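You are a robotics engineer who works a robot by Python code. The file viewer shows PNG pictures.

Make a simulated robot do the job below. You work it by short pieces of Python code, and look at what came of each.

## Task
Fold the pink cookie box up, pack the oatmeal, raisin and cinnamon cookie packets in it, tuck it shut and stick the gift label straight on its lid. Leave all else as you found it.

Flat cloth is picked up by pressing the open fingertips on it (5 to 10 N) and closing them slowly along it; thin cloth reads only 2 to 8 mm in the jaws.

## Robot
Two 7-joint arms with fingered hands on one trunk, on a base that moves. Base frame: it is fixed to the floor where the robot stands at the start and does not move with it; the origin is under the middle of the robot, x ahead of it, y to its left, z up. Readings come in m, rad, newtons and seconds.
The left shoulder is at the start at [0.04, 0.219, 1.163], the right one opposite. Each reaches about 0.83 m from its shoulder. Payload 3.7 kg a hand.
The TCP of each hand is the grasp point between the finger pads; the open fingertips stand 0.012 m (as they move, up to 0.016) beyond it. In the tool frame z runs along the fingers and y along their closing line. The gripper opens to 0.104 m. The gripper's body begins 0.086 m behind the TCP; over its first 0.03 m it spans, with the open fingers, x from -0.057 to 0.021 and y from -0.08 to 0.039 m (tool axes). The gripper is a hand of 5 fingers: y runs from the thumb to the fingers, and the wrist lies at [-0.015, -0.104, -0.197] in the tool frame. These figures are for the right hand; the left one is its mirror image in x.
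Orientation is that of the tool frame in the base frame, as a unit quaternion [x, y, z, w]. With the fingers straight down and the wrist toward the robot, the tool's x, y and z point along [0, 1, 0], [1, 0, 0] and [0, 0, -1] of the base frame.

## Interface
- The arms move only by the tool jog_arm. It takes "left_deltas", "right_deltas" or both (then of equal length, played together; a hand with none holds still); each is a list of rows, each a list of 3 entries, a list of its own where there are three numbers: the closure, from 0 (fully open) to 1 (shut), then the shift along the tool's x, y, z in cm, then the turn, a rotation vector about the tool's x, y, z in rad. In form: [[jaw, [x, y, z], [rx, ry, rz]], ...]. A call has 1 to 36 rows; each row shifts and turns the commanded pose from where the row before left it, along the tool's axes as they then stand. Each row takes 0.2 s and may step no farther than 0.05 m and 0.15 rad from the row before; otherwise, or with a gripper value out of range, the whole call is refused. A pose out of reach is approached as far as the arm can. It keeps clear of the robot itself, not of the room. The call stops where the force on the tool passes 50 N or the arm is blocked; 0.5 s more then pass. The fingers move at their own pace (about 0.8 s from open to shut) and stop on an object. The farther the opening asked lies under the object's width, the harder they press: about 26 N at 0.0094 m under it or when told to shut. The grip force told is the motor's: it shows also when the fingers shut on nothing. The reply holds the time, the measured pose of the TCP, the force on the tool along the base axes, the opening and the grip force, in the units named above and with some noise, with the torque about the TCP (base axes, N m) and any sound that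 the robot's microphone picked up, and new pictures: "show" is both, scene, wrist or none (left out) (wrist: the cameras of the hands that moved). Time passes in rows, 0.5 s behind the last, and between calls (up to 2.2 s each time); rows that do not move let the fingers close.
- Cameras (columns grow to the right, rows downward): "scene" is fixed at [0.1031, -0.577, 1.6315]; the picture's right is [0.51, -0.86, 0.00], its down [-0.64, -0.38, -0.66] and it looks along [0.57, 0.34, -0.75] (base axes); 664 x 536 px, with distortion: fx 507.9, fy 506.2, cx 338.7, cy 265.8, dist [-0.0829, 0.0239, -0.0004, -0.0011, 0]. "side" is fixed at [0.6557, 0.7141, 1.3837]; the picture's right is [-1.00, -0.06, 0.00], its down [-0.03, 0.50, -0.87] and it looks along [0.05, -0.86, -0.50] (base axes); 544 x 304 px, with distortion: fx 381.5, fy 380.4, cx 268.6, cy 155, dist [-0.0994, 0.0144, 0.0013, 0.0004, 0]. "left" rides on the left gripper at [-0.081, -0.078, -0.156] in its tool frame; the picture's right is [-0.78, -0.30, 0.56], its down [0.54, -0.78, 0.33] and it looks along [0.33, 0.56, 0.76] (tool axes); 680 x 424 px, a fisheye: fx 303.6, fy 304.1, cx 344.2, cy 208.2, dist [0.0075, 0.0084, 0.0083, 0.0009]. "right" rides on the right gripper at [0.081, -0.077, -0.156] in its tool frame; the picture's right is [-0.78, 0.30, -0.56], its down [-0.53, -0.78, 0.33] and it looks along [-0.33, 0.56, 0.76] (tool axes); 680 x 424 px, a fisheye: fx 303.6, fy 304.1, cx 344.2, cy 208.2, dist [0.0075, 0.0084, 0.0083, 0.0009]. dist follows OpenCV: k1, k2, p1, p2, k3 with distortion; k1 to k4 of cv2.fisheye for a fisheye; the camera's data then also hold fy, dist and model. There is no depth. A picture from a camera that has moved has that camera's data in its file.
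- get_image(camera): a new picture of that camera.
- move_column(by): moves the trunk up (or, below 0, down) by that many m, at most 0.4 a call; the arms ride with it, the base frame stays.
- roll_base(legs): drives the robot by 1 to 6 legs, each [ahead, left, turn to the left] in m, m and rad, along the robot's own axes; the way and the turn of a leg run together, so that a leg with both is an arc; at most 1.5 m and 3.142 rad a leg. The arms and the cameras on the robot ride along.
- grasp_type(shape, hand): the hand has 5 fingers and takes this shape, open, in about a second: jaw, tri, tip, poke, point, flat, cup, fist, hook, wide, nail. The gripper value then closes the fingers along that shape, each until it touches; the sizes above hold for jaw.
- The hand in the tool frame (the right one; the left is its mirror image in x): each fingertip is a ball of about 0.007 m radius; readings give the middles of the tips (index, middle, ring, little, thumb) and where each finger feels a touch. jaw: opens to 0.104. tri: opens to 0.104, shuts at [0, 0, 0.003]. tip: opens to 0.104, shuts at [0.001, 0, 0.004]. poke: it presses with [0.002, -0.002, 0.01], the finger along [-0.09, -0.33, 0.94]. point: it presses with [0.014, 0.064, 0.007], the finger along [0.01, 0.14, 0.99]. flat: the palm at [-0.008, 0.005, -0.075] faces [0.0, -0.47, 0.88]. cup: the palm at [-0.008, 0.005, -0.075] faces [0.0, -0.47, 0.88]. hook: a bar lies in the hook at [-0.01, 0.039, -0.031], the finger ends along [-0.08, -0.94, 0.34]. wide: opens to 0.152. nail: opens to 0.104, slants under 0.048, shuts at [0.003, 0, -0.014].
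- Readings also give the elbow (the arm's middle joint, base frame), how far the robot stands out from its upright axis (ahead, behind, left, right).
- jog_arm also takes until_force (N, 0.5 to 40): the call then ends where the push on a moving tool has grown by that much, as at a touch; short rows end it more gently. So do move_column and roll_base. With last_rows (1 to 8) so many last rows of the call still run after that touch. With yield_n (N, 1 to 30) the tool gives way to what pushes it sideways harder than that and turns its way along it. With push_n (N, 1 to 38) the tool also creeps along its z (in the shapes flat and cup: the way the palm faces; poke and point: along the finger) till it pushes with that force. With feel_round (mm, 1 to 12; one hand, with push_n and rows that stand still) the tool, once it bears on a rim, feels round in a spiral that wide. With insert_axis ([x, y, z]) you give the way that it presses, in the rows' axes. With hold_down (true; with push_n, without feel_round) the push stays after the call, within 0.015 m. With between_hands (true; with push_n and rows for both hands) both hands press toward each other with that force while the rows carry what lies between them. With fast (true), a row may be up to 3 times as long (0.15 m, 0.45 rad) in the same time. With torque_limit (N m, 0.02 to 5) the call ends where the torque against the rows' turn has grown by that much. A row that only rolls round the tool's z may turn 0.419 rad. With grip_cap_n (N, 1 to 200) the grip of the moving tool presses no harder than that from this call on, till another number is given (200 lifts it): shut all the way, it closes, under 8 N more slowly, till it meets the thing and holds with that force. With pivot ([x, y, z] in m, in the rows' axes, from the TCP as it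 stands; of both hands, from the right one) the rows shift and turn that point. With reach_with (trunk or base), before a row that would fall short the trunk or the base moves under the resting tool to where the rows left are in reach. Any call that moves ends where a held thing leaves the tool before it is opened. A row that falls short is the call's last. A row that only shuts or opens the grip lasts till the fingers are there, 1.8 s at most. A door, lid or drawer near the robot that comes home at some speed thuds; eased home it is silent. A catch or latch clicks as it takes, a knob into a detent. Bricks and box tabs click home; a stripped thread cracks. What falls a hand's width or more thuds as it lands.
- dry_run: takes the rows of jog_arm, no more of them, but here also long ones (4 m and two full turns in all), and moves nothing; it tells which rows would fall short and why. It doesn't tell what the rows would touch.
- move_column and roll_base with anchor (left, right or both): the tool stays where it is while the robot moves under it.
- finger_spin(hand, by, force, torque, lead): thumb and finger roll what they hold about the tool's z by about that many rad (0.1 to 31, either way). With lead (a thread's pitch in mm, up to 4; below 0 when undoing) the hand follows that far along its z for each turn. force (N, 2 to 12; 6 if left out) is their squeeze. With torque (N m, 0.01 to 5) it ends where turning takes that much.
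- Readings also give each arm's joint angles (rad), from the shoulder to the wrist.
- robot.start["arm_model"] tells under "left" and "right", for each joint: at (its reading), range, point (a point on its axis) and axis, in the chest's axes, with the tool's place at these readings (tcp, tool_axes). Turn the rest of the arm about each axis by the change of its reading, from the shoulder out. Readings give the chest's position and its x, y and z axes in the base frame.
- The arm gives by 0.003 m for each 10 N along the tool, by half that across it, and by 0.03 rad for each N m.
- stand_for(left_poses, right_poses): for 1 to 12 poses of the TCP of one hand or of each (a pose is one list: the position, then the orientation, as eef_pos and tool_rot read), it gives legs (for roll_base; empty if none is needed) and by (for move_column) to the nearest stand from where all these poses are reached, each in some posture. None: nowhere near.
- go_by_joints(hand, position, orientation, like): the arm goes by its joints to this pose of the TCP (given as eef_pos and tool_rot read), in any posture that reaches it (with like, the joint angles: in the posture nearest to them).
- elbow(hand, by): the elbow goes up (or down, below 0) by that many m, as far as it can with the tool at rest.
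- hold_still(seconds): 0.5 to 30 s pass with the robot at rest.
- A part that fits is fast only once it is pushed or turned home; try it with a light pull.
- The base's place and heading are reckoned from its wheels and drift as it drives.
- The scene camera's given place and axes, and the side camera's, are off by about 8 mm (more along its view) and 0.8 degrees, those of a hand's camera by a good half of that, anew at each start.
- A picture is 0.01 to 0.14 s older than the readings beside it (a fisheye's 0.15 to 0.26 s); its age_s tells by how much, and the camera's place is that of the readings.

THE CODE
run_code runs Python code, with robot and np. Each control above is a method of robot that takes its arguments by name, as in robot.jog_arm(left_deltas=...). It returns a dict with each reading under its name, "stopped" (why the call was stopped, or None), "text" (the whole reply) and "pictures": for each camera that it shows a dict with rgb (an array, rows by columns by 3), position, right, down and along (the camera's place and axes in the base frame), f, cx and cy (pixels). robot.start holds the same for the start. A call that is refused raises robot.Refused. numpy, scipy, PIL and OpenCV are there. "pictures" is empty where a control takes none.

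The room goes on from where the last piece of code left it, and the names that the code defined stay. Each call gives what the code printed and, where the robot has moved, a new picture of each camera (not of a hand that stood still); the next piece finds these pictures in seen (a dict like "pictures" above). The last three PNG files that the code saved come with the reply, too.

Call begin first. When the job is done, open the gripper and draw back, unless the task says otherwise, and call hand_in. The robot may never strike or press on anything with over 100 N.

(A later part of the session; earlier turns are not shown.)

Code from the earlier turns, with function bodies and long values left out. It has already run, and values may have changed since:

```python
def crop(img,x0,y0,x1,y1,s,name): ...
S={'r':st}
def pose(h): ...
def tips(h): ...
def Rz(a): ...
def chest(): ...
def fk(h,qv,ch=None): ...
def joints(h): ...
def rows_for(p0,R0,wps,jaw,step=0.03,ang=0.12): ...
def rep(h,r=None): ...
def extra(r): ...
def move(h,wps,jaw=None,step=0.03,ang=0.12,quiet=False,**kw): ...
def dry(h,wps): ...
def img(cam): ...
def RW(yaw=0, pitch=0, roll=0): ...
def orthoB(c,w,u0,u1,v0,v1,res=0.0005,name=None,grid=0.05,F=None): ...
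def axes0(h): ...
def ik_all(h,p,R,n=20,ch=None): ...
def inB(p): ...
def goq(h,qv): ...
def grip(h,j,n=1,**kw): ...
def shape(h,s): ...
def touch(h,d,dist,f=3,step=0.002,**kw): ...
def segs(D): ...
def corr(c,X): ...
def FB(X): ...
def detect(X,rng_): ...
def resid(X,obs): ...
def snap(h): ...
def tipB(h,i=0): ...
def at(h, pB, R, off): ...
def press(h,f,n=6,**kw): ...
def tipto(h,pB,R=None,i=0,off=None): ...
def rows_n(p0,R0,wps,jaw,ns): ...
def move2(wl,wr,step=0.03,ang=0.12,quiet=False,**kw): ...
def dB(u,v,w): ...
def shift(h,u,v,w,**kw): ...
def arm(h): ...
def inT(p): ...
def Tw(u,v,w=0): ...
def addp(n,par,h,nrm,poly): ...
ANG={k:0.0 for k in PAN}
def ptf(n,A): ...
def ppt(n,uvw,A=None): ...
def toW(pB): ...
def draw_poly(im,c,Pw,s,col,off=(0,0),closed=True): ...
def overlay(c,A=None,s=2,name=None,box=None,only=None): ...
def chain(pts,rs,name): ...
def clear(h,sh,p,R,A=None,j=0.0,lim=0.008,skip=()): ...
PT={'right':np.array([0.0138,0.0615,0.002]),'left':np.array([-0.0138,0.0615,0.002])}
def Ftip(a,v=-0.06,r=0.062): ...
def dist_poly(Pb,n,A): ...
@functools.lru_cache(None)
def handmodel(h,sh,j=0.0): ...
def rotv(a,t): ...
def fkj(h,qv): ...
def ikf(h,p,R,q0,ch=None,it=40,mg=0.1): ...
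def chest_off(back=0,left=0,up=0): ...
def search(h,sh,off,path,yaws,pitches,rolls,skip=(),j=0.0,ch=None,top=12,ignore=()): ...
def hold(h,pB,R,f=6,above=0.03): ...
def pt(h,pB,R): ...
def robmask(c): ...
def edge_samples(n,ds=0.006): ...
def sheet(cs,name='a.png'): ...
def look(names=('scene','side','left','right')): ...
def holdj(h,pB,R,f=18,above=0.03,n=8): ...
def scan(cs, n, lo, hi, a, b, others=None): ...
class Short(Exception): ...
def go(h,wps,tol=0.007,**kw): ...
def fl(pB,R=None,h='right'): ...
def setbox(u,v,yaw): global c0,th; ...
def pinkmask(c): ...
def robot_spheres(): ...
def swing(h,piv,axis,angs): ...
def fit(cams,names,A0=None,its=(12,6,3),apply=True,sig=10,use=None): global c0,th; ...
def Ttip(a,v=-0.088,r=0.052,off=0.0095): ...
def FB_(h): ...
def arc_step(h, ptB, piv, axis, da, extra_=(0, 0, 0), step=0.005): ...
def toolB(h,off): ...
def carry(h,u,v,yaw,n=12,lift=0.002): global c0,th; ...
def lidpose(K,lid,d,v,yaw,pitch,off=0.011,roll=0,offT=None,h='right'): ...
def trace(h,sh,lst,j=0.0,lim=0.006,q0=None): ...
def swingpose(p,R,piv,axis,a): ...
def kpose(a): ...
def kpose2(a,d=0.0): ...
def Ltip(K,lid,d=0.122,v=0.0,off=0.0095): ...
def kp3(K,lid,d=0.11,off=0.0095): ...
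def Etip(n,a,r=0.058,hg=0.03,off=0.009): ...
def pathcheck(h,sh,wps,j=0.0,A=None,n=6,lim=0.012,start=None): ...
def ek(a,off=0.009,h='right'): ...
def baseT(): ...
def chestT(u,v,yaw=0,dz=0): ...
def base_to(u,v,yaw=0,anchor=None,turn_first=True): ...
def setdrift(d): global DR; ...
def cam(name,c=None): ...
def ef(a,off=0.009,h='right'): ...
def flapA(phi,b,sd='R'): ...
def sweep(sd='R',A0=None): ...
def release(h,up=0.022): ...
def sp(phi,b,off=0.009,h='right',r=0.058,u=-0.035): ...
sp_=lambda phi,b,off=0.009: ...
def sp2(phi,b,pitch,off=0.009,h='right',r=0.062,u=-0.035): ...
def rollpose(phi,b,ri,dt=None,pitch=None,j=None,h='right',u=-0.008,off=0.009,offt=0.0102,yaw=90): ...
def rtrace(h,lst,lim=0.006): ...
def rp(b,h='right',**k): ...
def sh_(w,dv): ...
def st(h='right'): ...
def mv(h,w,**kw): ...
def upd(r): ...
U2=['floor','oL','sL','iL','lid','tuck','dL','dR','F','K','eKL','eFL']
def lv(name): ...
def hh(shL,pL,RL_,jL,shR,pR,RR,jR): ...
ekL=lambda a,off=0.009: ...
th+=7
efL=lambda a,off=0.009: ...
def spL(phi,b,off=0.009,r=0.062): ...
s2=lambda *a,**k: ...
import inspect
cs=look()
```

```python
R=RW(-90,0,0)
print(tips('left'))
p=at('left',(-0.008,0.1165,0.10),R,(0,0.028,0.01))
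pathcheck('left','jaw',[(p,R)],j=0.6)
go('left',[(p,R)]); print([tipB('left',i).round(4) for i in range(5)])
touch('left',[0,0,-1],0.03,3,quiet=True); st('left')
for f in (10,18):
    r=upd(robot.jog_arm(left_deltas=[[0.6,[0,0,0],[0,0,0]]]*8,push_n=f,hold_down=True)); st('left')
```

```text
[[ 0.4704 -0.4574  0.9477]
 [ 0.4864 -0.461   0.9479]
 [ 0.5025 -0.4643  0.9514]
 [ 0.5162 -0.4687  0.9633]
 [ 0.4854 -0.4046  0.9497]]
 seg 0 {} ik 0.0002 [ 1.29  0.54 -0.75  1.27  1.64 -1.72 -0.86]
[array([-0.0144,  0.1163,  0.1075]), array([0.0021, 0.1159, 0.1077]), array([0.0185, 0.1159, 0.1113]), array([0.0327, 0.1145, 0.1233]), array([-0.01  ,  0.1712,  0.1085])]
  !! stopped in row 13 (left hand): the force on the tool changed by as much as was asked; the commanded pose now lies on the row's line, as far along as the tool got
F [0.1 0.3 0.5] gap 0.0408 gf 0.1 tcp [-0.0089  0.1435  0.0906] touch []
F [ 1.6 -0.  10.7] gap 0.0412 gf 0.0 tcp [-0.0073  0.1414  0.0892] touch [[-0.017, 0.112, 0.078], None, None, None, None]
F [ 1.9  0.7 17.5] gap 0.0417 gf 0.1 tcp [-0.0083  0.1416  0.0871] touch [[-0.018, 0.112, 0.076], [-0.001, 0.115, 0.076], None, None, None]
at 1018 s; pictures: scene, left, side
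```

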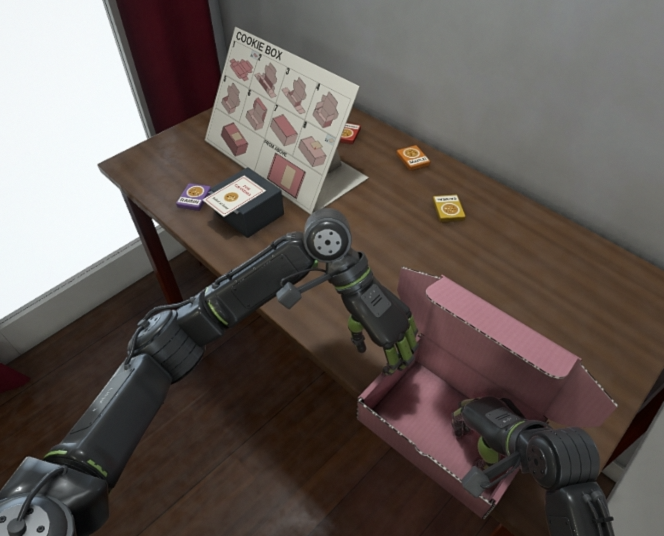

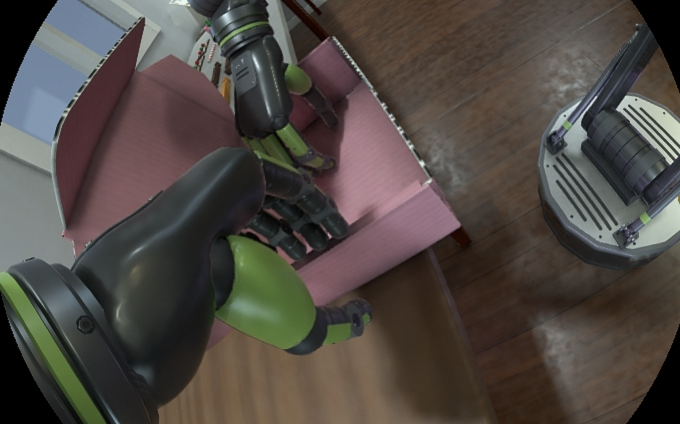

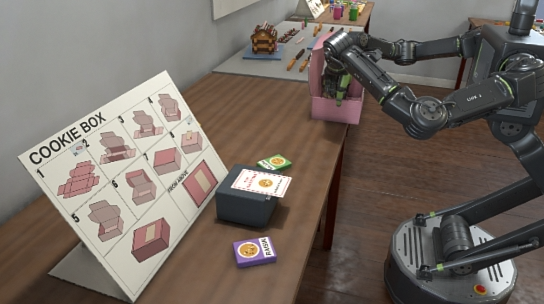

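```python
release('left',0.03)
def Dtip(sd,a,lid=0,r=0.052,hh_=0.055,off=0.0085):
    A=dict(ANG); A['d'+sd]=a; A['lid']=lid; s=1 if sd=='L' else -1
    return ppt('d'+sd,(0.155+hh_,s*(0.109+r),-off),A),A
for a in (0,30,60,90,118): print(a,Dtip('L',a)[0].round(3))
path=[Dtip('L',a) for a in (-8,20,50,85,118)]
import time;t=time.time()
search('left','point',PT['left'],path,[-50,-65,-80,-95,-110],[15,30,45,60],[-30,-15,0,15,30],skip=('tip',),top=10)
print(time.time()-t)
```

```text
released left [0.07 0.04 0.19] [-0.0055  0.1454  0.1037]
0 [0.096 0.161 0.132]
30 [0.069 0.158 0.134]
60 [0.047 0.142 0.136]
90 [0.035 0.118 0.137]
118 [0.038 0.092 0.136]
-3 dL:i1 (-50, 15, -30) [ 1.21  0.73 -0.85  1.26  1.99 -1.29 -0.35]
-4 dL:i1 (-50, 60, -30) [ 0.75  0.57 -0.48  1.16  2.44 -1.11 -1.24]
-5 dL:i1 (-50, 45, -30) [ 0.86  0.71 -0.63  1.28  2.31 -1.05 -0.92]
-5 dL:i1 (-65, 15, -15) [ 1.3   0.66 -0.89  1.15  1.93 -1.4  -0.64]
-5 dL:i1 (-65, 45, -15) [ 0.95  0.68 -0.65  1.18  2.26 -1.16 -1.08]
-6 dL:i1 (-50, 30, -30) [ 1.03  0.76 -0.76  1.31  2.14 -1.11 -0.61]
-6 dL:i1 (-65, 30, -15) [ 1.13  0.71 -0.78  1.2   2.1  -1.24 -0.83]
-7 dL:i1 (-50, 45, -15) [ 0.8   0.84 -0.66  1.56  2.16 -0.73 -0.86]
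-7 dL:i1 (-50, 45, 0) [ 0.85  0.99 -0.84  1.8   1.85 -0.38 -0.62]
-7 dL:i1 (-50, 45, 30) [ 0.55  0.83 -0.6   2.13  0.26 -0.62  0.38]
9.138272285461426
@functools.lru_cache(None)
at 1020 s; pictures: scene, left, side
```

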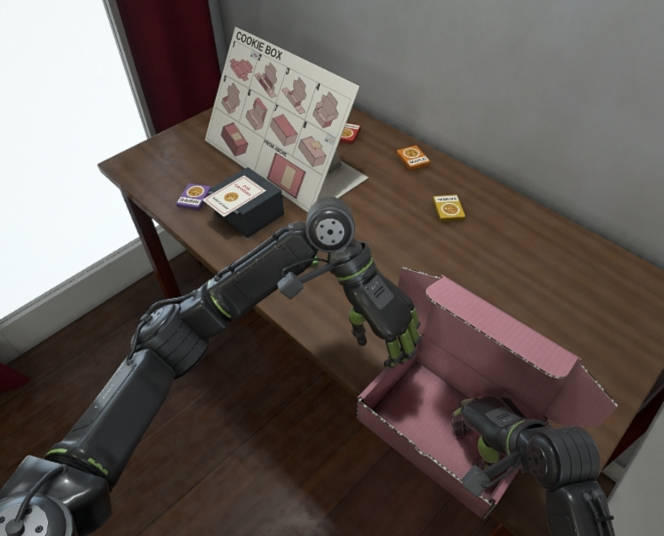

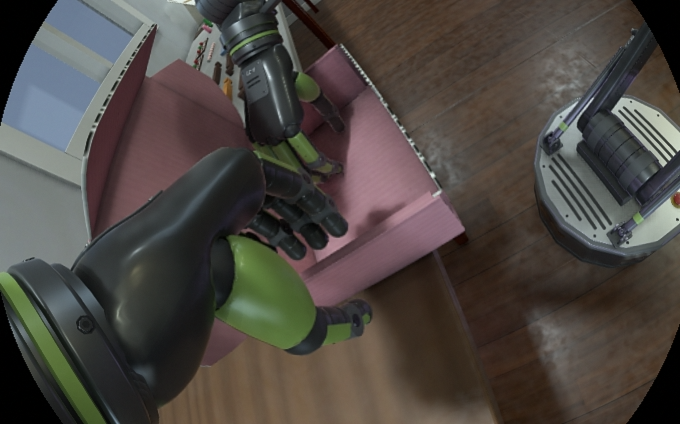

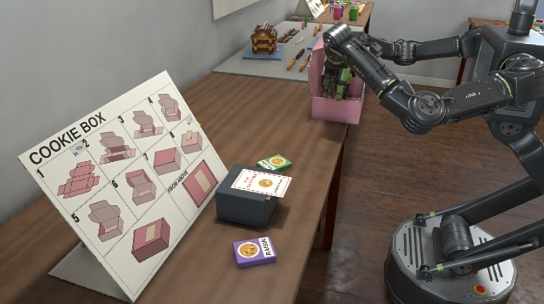

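```python
def dp(sd,a,lid=0,off=0.0085,r=0.052,hh_=0.055):
    s=-1 if sd=='L' else 1; h='left' if sd=='L' else 'right'
    R=RW(s*np.interp(a,[0,60,120],[68,66,62]),np.interp(a,[0,120],[28,32]),s*np.interp(a,[0,60,120],[20,15,8]))
    pB,A=Dtip(sd,a,lid,r,hh_,off); return pt(h,pB,R),A
qq=joints('left')
for a in (-15,0,20,40,60,80,100,120):
    (p,R),A=dp('L',a); A['dL']=max(a,0); qq,e=ikf('left',p,R,qq)
    print(a,clear('left','point',p,R,A,lim=0.02,skip=('tip',)),round(e,4),qq.round(2),hh('point',p,R,0,'jaw',*pose('right'),0.55), (Rz(th).T@R@[0,0.38,0.92]).round(2))
```

```text
-15 {'dL': ('t2', 12)} 0.0202 [ 1.48  0.36 -0.59  0.13  1.79 -1.68 -1.29] (191, 'i2', 'i0') [-0.01 -0.81 -0.58]
0 {'dL': ('i1', -1)} 0.0126 [ 1.48  0.37 -0.59  0.13  1.8  -1.71 -1.29] (189, 'i2', 'i0') [-0.01 -0.81 -0.58]
20 {'dL': ('i2', 0)} 0.0002 [ 1.35  0.46 -0.55  0.43  1.84 -1.7  -1.16] (182, 'i2', 'i0') [ 0.02 -0.81 -0.58]
40 {'dL': ('i2', 0)} 0.0002 [ 1.18  0.56 -0.5   0.79  1.88 -1.6  -0.99] (172, 'i2', 'i0') [ 0.06 -0.81 -0.58]
60 {'dL': ('i2', 0)} 0.0 [ 1.08  0.61 -0.47  1.02  1.89 -1.51 -0.9 ] (158, 'i2', 'i0') [ 0.1  -0.8  -0.58]
80 {'dL': ('i2', 0)} 0.0 [ 0.99  0.65 -0.45  1.2   1.88 -1.4  -0.82] (141, 'i2', 'palm0') [ 0.15 -0.8  -0.58]
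100 {'dL': ('i2', 0)} 0.0 [ 0.94  0.66 -0.45  1.34  1.84 -1.3  -0.75] (124, 'i2', 'palm0') [ 0.21 -0.78 -0.58]
120 {'dL': ('i2', 0)} 0.0 [ 0.91  0.66 -0.46  1.42  1.78 -1.21 -0.7 ] (108, 'i2', 'palm0') [ 0.26 -0.77 -0.57]
at 1020 s; pictures: none, as the robot has not moved
```

```python
(p,R),A=dp('L',0)
pa=at('left',(0.0,0.23,0.14),R,PT['left'])
pathcheck('left','jaw',[(pose('left')[0]+dB(0,0.06,0.02),None),(pa,R)],j=0.6)
go('left',[(pose('left')[0]+dB(0,0.06,0.02),None),(pa,R)])
shape('left','point')
base_to(-0.585,-0.115,1.0,anchor='right')
print(baseT()); st('right'); arm('right')
cs=look(); fit(cs[:2],['u','v','yaw','K','lid','dL','dR'],use=U2); print(fit(cs[3:],['u','v'],apply=False,use=U2)); sheet(cs)
```

```text
 seg 0 {} ik 0.0002 [ 1.31  0.62 -0.71  1.21  1.67 -1.81 -0.96]
 seg 1 {} ik 0.0 [ 1.11  0.74 -0.46  0.89  2.   -1.76 -0.97]
   > right_still pressing with: 20
   > right_touch: [[0.0106, 0.0287, 0.0123], [-0.014, 0.0275, 0.0116], -, -, [0.004, -0.036, 0.0112]]
base [-0.588 -0.116  1.904] None
(np.float64(-0.5884625400810389), np.float64(-0.11590840073429684), np.float64(1.9044625092240786))
F [-2.2 -0.5 20.4] gap 0.0463 gf 0.3 tcp [-0.0012 -0.0473  0.0083] touch [[0.004, -0.017, -0.003], [0.024, -0.029, -0.003], None, None, [-0.022, -0.077, -0.002]]
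right q [ 1.091  0.55  -1.011  1.822  1.25  -1.281 -0.007] elbowB [-0.183 -0.378  0.108] wristB [-0.035 -0.144  0.206]
fit u=0.7(0.3) v=0.7(0.2) yaw=-0.2(0.1) K=87.3(0.9) lid=-1.2(1.3) dL=0.3(1.2) dR=10.0(1.0) n 428 med 0.36
box in table frame [-0.1206 -0.0872  0.    ] 2.73
fit u=-0.7(0.2) v=-1.1(0.6) n 157 med 0.15
None
at 1028 s; pictures: scene, left, side, a.png
```

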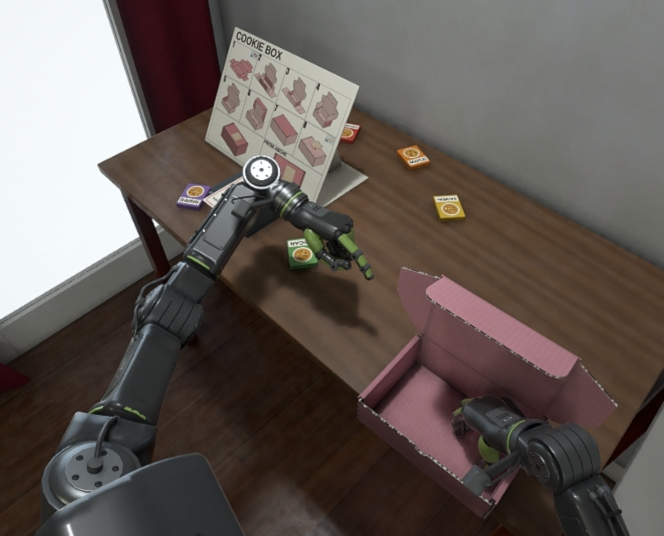

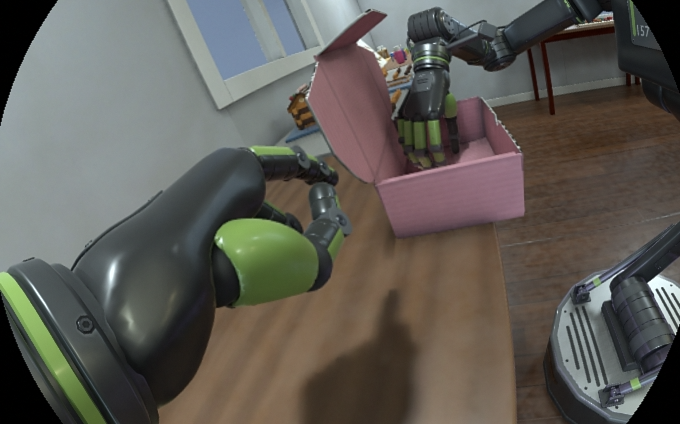

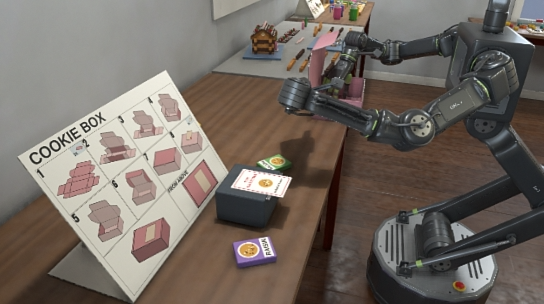

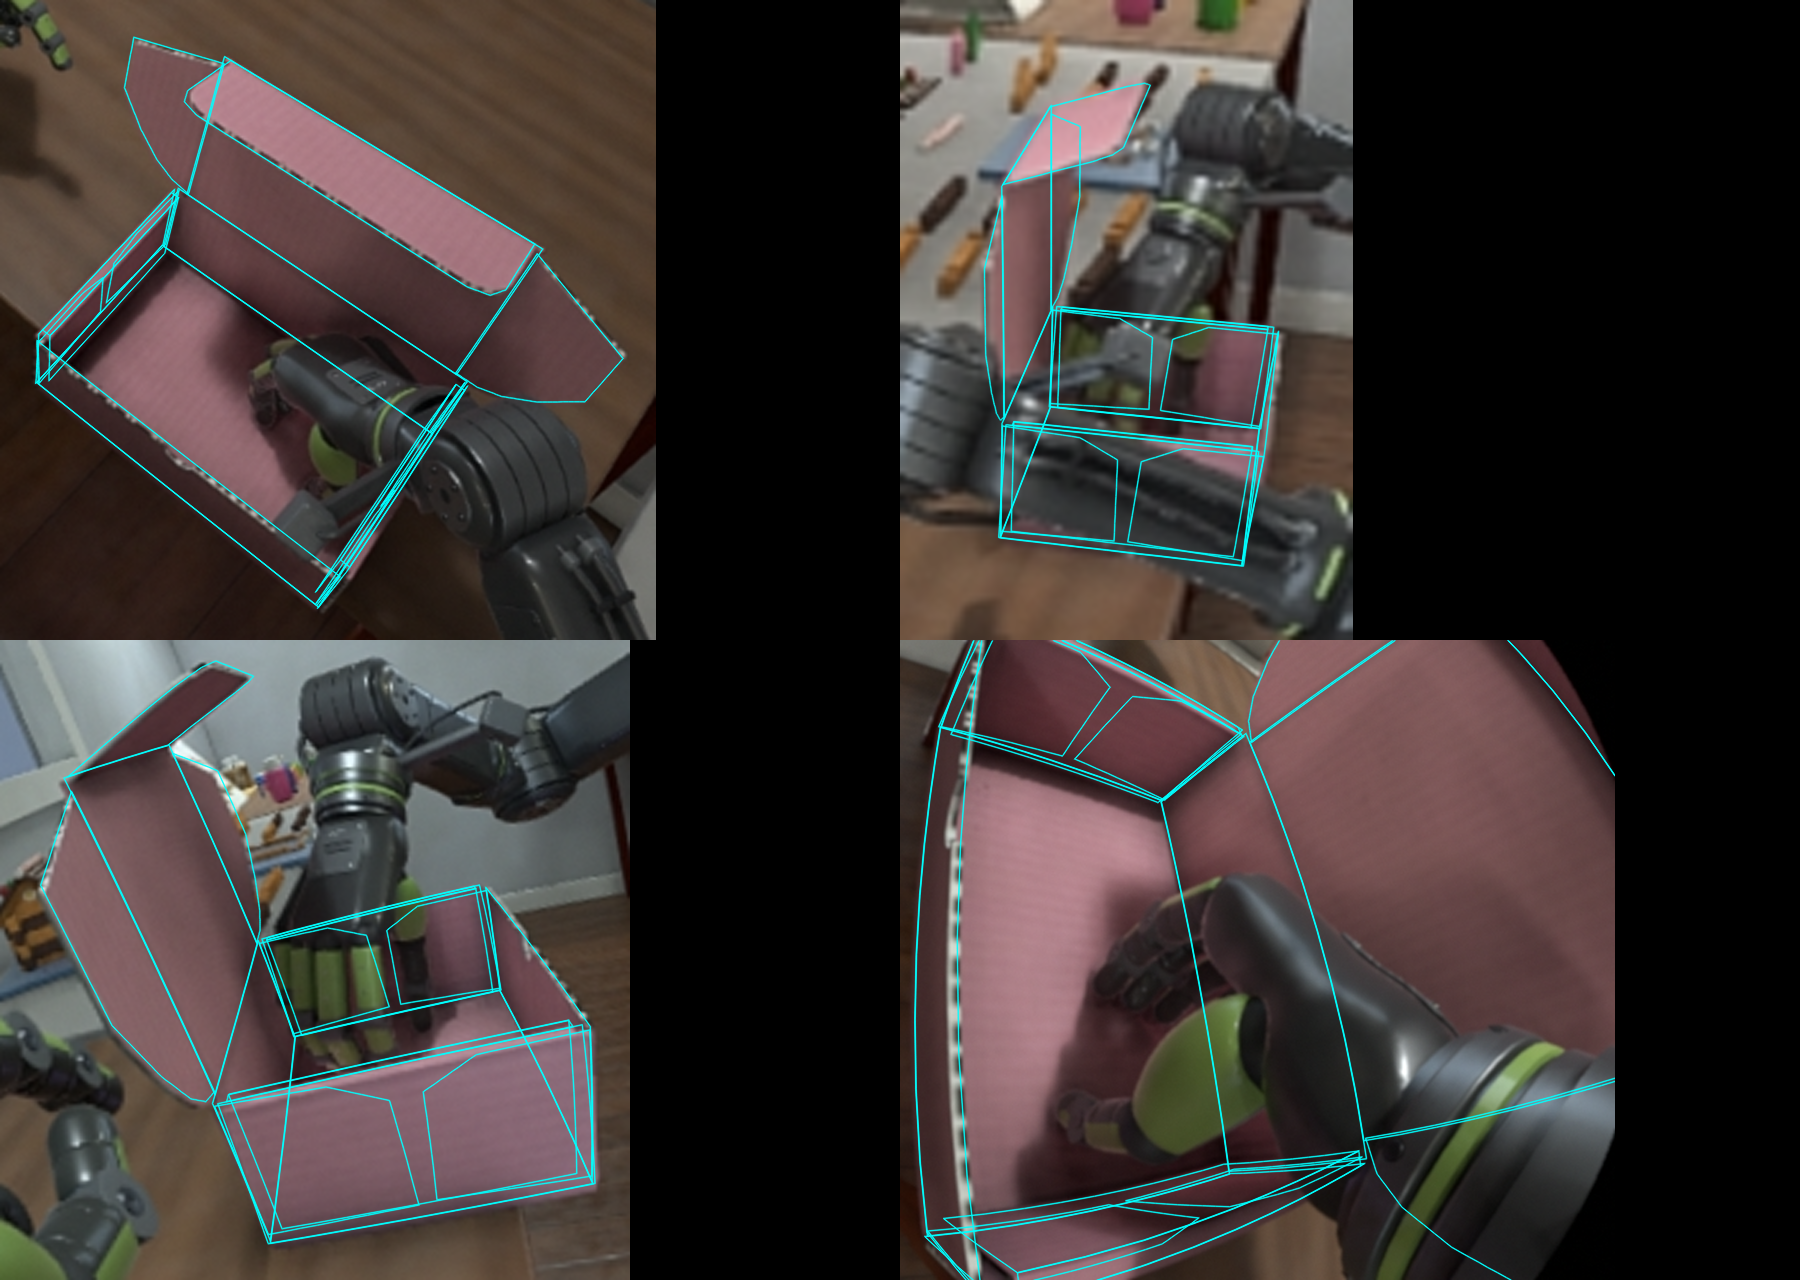

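```python
ANG['K']=86.3; ANG['lid']=-0.3
(p0,R0),A=dp('L',-15)
pre=(p0+dB(0.0,0.05,0),R0)
pathcheck('left','point',[pre,(p0,R0)],lim=0.015)
go('left',[pre,(p0,R0)]); print(tipB('left',0))
for a in (0,15,30,45,60):
    w,A=dp('L',a); go('left',[w],step=0.01); print(a,FB_('left').round(2),tipB('left',0).round(4))
ANG['dL']=60
cs=look(); fit(cs[:3],['lid','dL'],use=U2); sheet(cs)
```

```text
seg 0 {} ik 0.0001 [ 1.22  0.62 -0.49  0.67  1.9  -1.77 -1.06]
 seg 1 {'dL': ('t2', 12)} ik 0.0003 [ 1.14  0.59 -0.48  0.87  1.91 -1.66 -0.93]
[0.1082 0.1586 0.1331]
0 [-0.22 -0.4  -0.22] [0.0954 0.1594 0.1352]
15 [0.94 0.07 0.2 ] [0.0829 0.161  0.136 ]
30 [1.03 0.06 0.27] [0.066  0.1606 0.1356]
45 [ 2.38  1.99 -0.23] [0.0559 0.1527 0.1373]
60 [ 3.54  2.98 -0.14] [0.0473 0.1432 0.1371]
fit lid=21.4(0.1) dL=34.7(1.0) n 549 med 0.53
box in table frame [-0.1206 -0.0872  0.    ] 2.73
at 1037 s; pictures: scene, left, side, a.png
```

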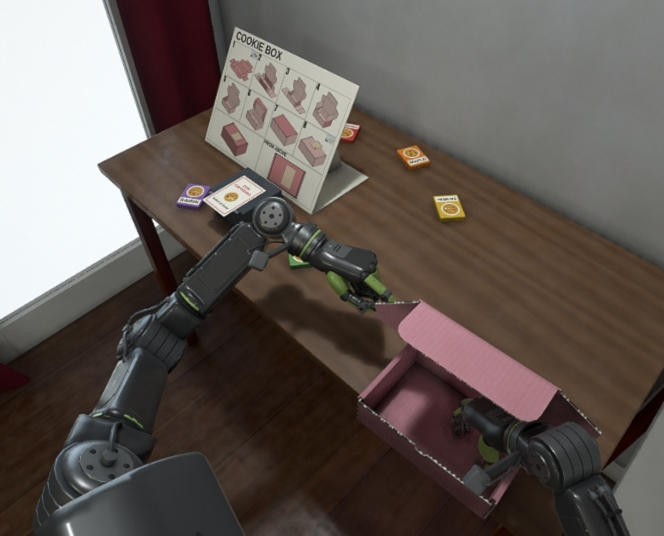

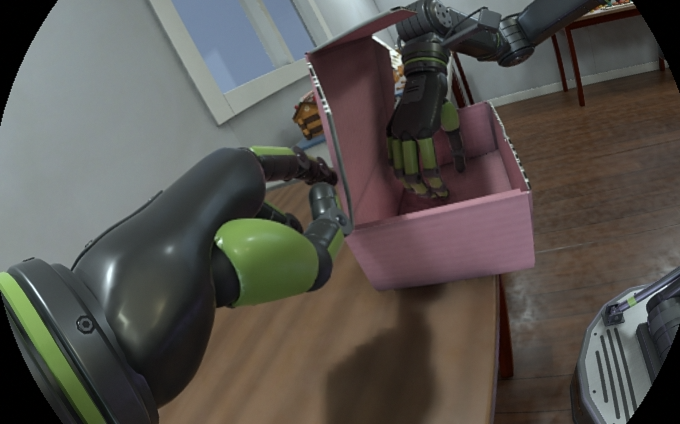

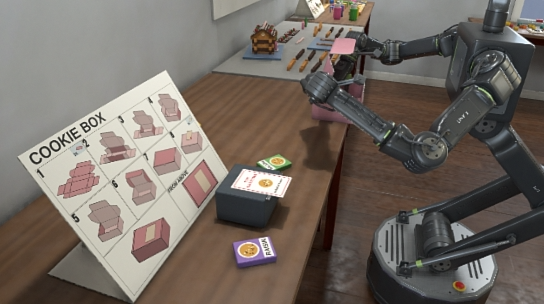

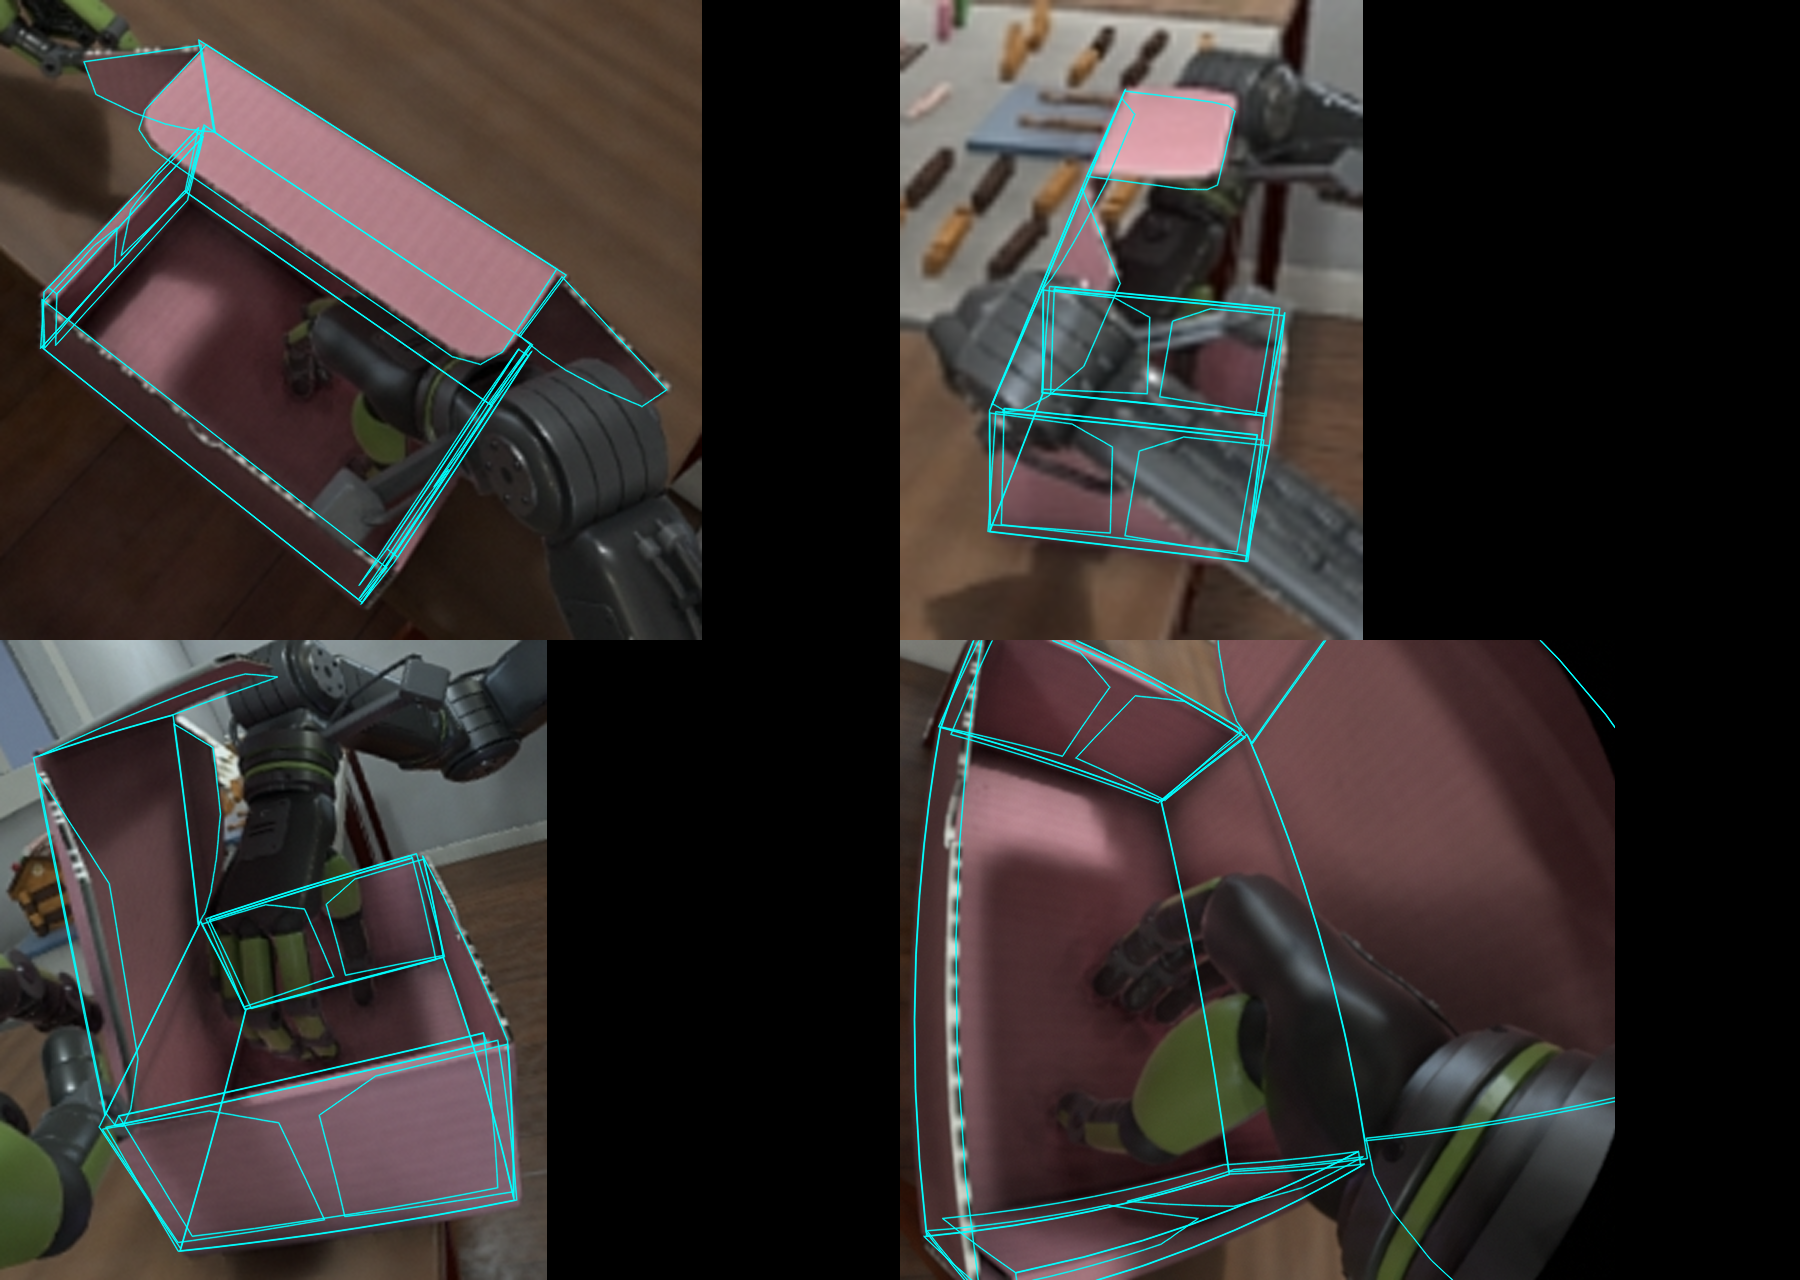

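```python
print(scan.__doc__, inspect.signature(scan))
def onpanel(n,pB,A=None):
    R,t=ptf(n,A or ANG); return (np.array(pB)-t)@R
for a in (28,31,35):
    A=dict(ANG);A['dL']=a; print(a,(onpanel('dL',tipB('left',0),A)-[0.155,0.109,0]).round(4))
print(clear('right','jaw',*pose('right'),j=0.55,lim=0.03)); st('right'); st('left')
print(clear('left','point',*pose('left'),lim=0.02))
crop(cs[2]['rgb'],260,40,460,300,5,'b.png')
```

```text
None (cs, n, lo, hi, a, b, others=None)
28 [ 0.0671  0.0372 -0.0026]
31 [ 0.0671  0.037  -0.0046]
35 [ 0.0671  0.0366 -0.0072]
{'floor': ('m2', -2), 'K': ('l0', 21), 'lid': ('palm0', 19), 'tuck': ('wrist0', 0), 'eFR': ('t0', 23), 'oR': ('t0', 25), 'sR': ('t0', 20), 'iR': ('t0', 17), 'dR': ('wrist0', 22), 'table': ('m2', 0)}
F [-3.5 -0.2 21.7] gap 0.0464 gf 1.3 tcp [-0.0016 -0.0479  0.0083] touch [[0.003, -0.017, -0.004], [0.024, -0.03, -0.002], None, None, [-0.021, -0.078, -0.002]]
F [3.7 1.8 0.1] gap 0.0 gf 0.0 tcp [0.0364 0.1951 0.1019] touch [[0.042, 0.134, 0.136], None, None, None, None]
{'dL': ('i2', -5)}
at 1039 s; pictures: scene, side, b.png
```

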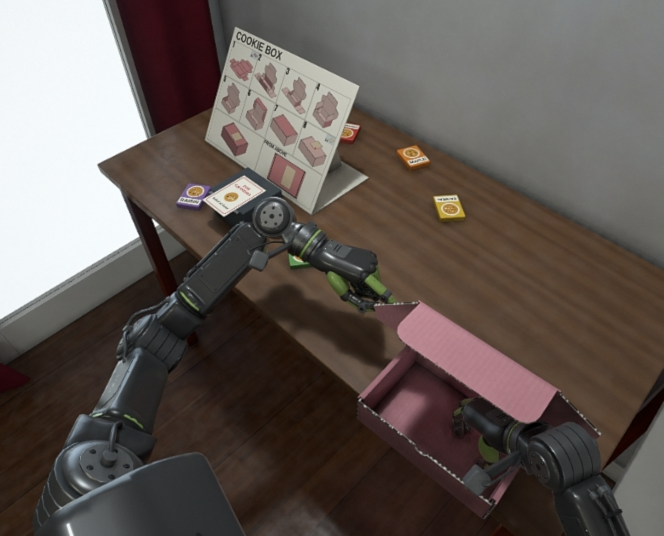

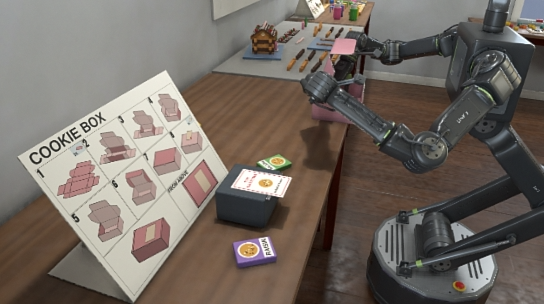

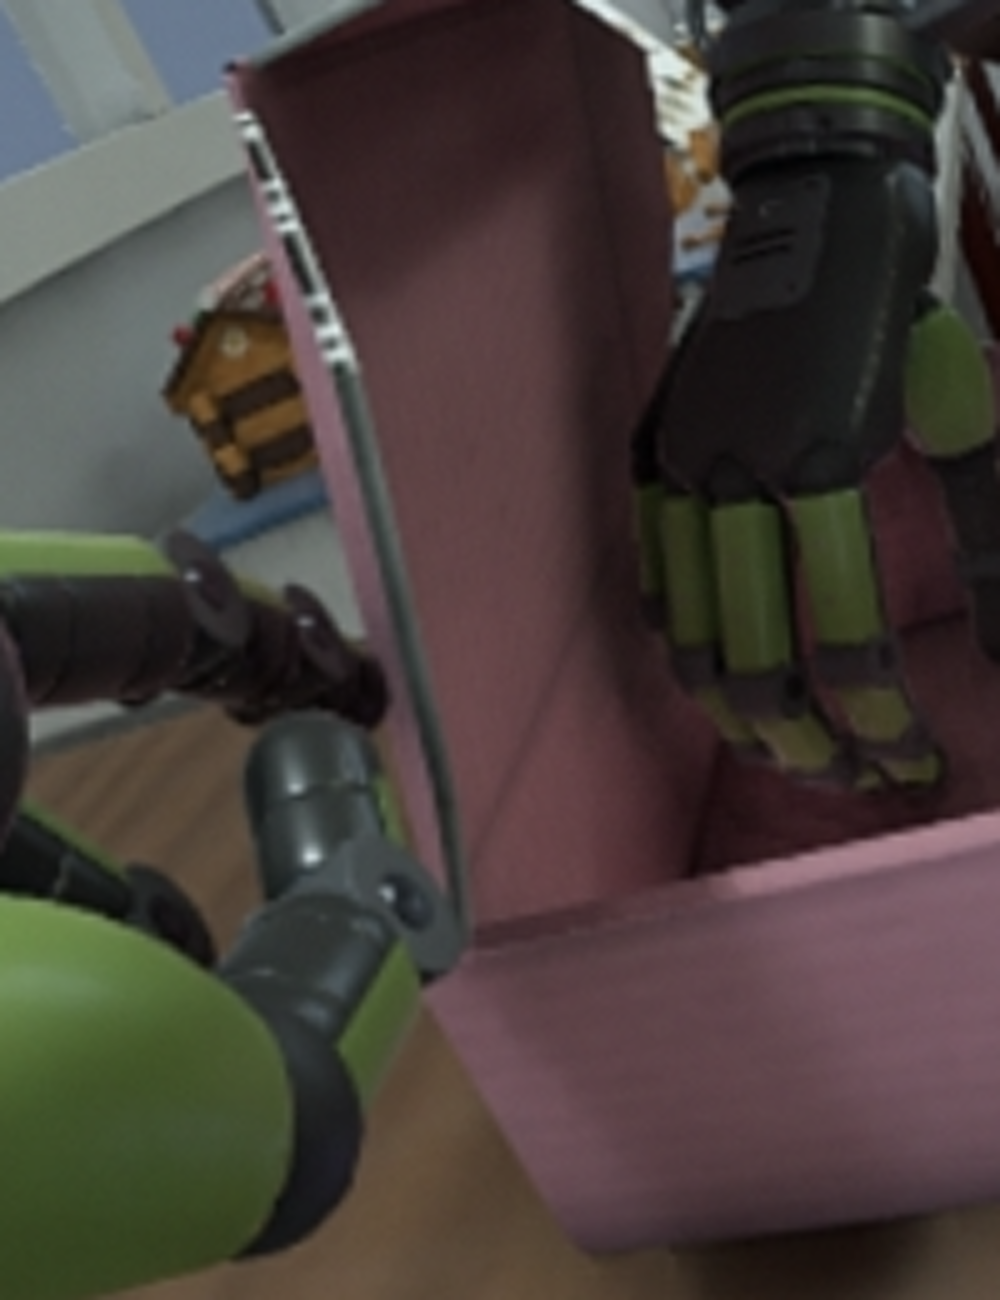

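```python
for a,l,r_ in ((48,20,0.040),(62,19,0.044),(76,17,0.047),(90,14,0.05)):
    w,A=dp('L',a,lid=l,r=r_,hh_=0.066); go('left',[w],step=0.01); print(a,FB_('left').round(2),tipB('left',0).round(4))
ANG['dL']=90; ANG['lid']=14
cs=look(); fit(cs[:3],['lid','dL'],use=U2); sheet(cs); print((onpanel('dL',tipB('left',0))-[0.155,0.109,0]).round(4))
```

```text
48 [ 3.51  0.8  -0.56] [0.0433 0.1412 0.1387]
62 [3.73 1.88 0.3 ] [0.0316 0.1394 0.1353]
76 [2.03 2.8  0.54] [0.0202 0.1293 0.1331]
90 [1.15 2.45 0.19] [0.021  0.1146 0.1355]
fit lid=19.9(0.1) dL=91.7(0.8) n 619 med 0.7
box in table frame [-0.1206 -0.0872  0.    ] 2.73
[ 0.0728  0.0422 -0.0068]
at 1045 s; pictures: scene, left, side, a.png
```

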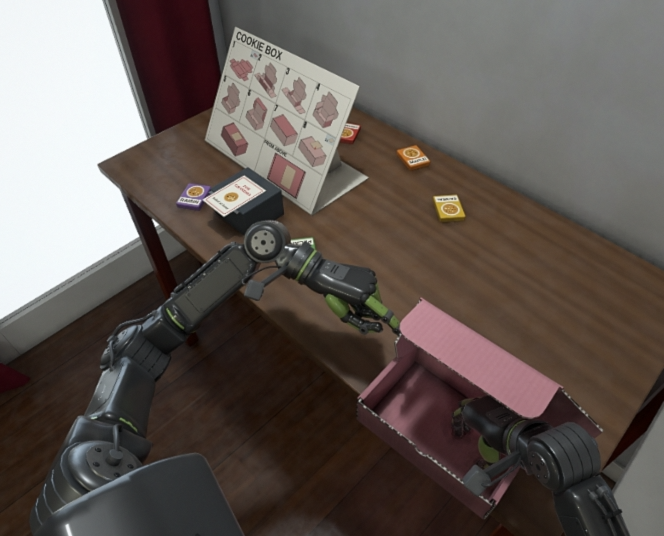

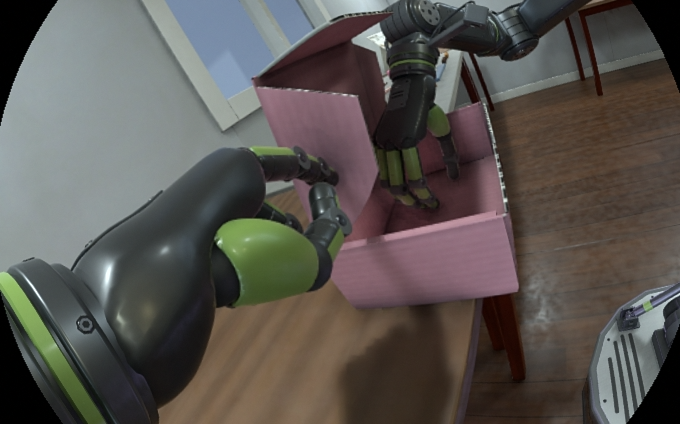

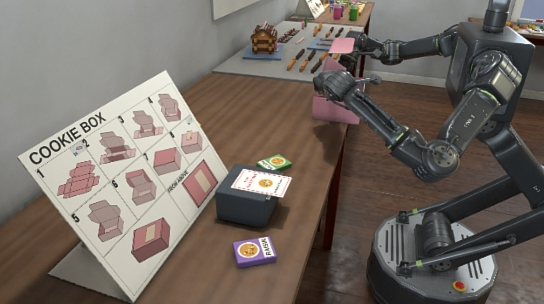

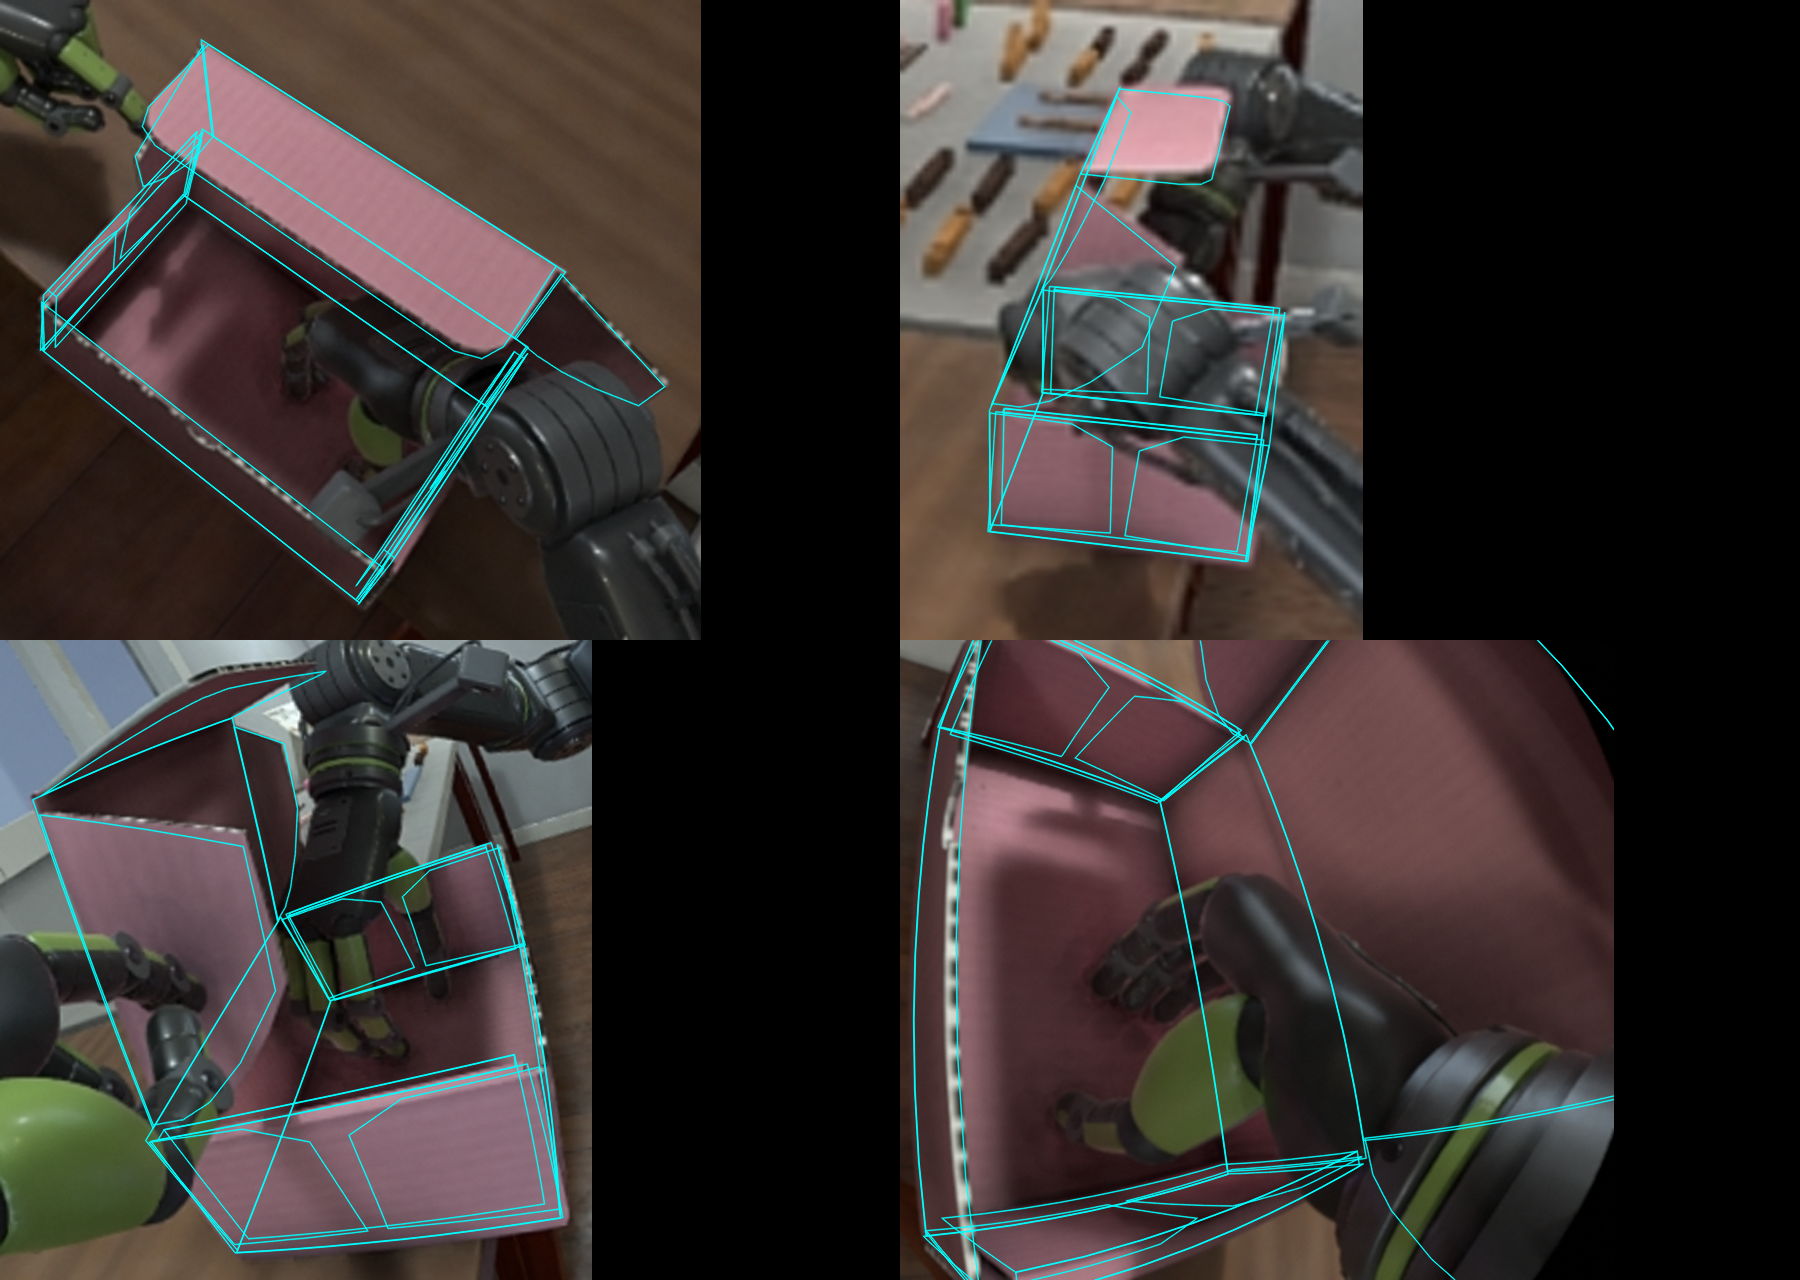

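```python
for a,l in ((104,17),(116,14)):
    w,A=dp('L',a,lid=l,r=0.045,hh_=0.071,off=0.0075); print(clear('left','point',*w,A,lim=0.01)); go('left',[w],step=0.01); print(a,FB_('left').round(2),tipB('left',0).round(4))
ANG['dL']=116; ANG['lid']=14
cs=look(); fit(cs[:4],['lid','dL'],use=U2); print((onpanel('dL',tipB('left',0))-[0.155,0.109,0]).round(4)); sheet(cs,'b.png')
shift('left',0.003,0.06,0,quiet=True,step=0.01)
ANG['dL']=84; ANG['lid']=10
cs=look(); fit(cs[:4],['lid','dL'],use=U2); sheet(cs)
```

```text
{'dL': ('i2', -1)}
104 [ 0.35  2.07 -0.27] [0.0218 0.1074 0.1389]
{'dL': ('i2', -1)}
116 [-0.35  2.77 -0.19] [0.0273 0.0941 0.1405]
fit lid=11.9(0.1) dL=116.9(1.4) n 821 med 0.62
box in table frame [-0.1206 -0.0872  0.    ] 2.73
[ 0.0699  0.0473 -0.0082]
fit lid=10.4(0.1) dL=84.9(0.6) n 846 med 0.57
box in table frame [-0.1206 -0.0872  0.    ] 2.73
at 1051 s; pictures: scene, left, side, b.png, a.png
```

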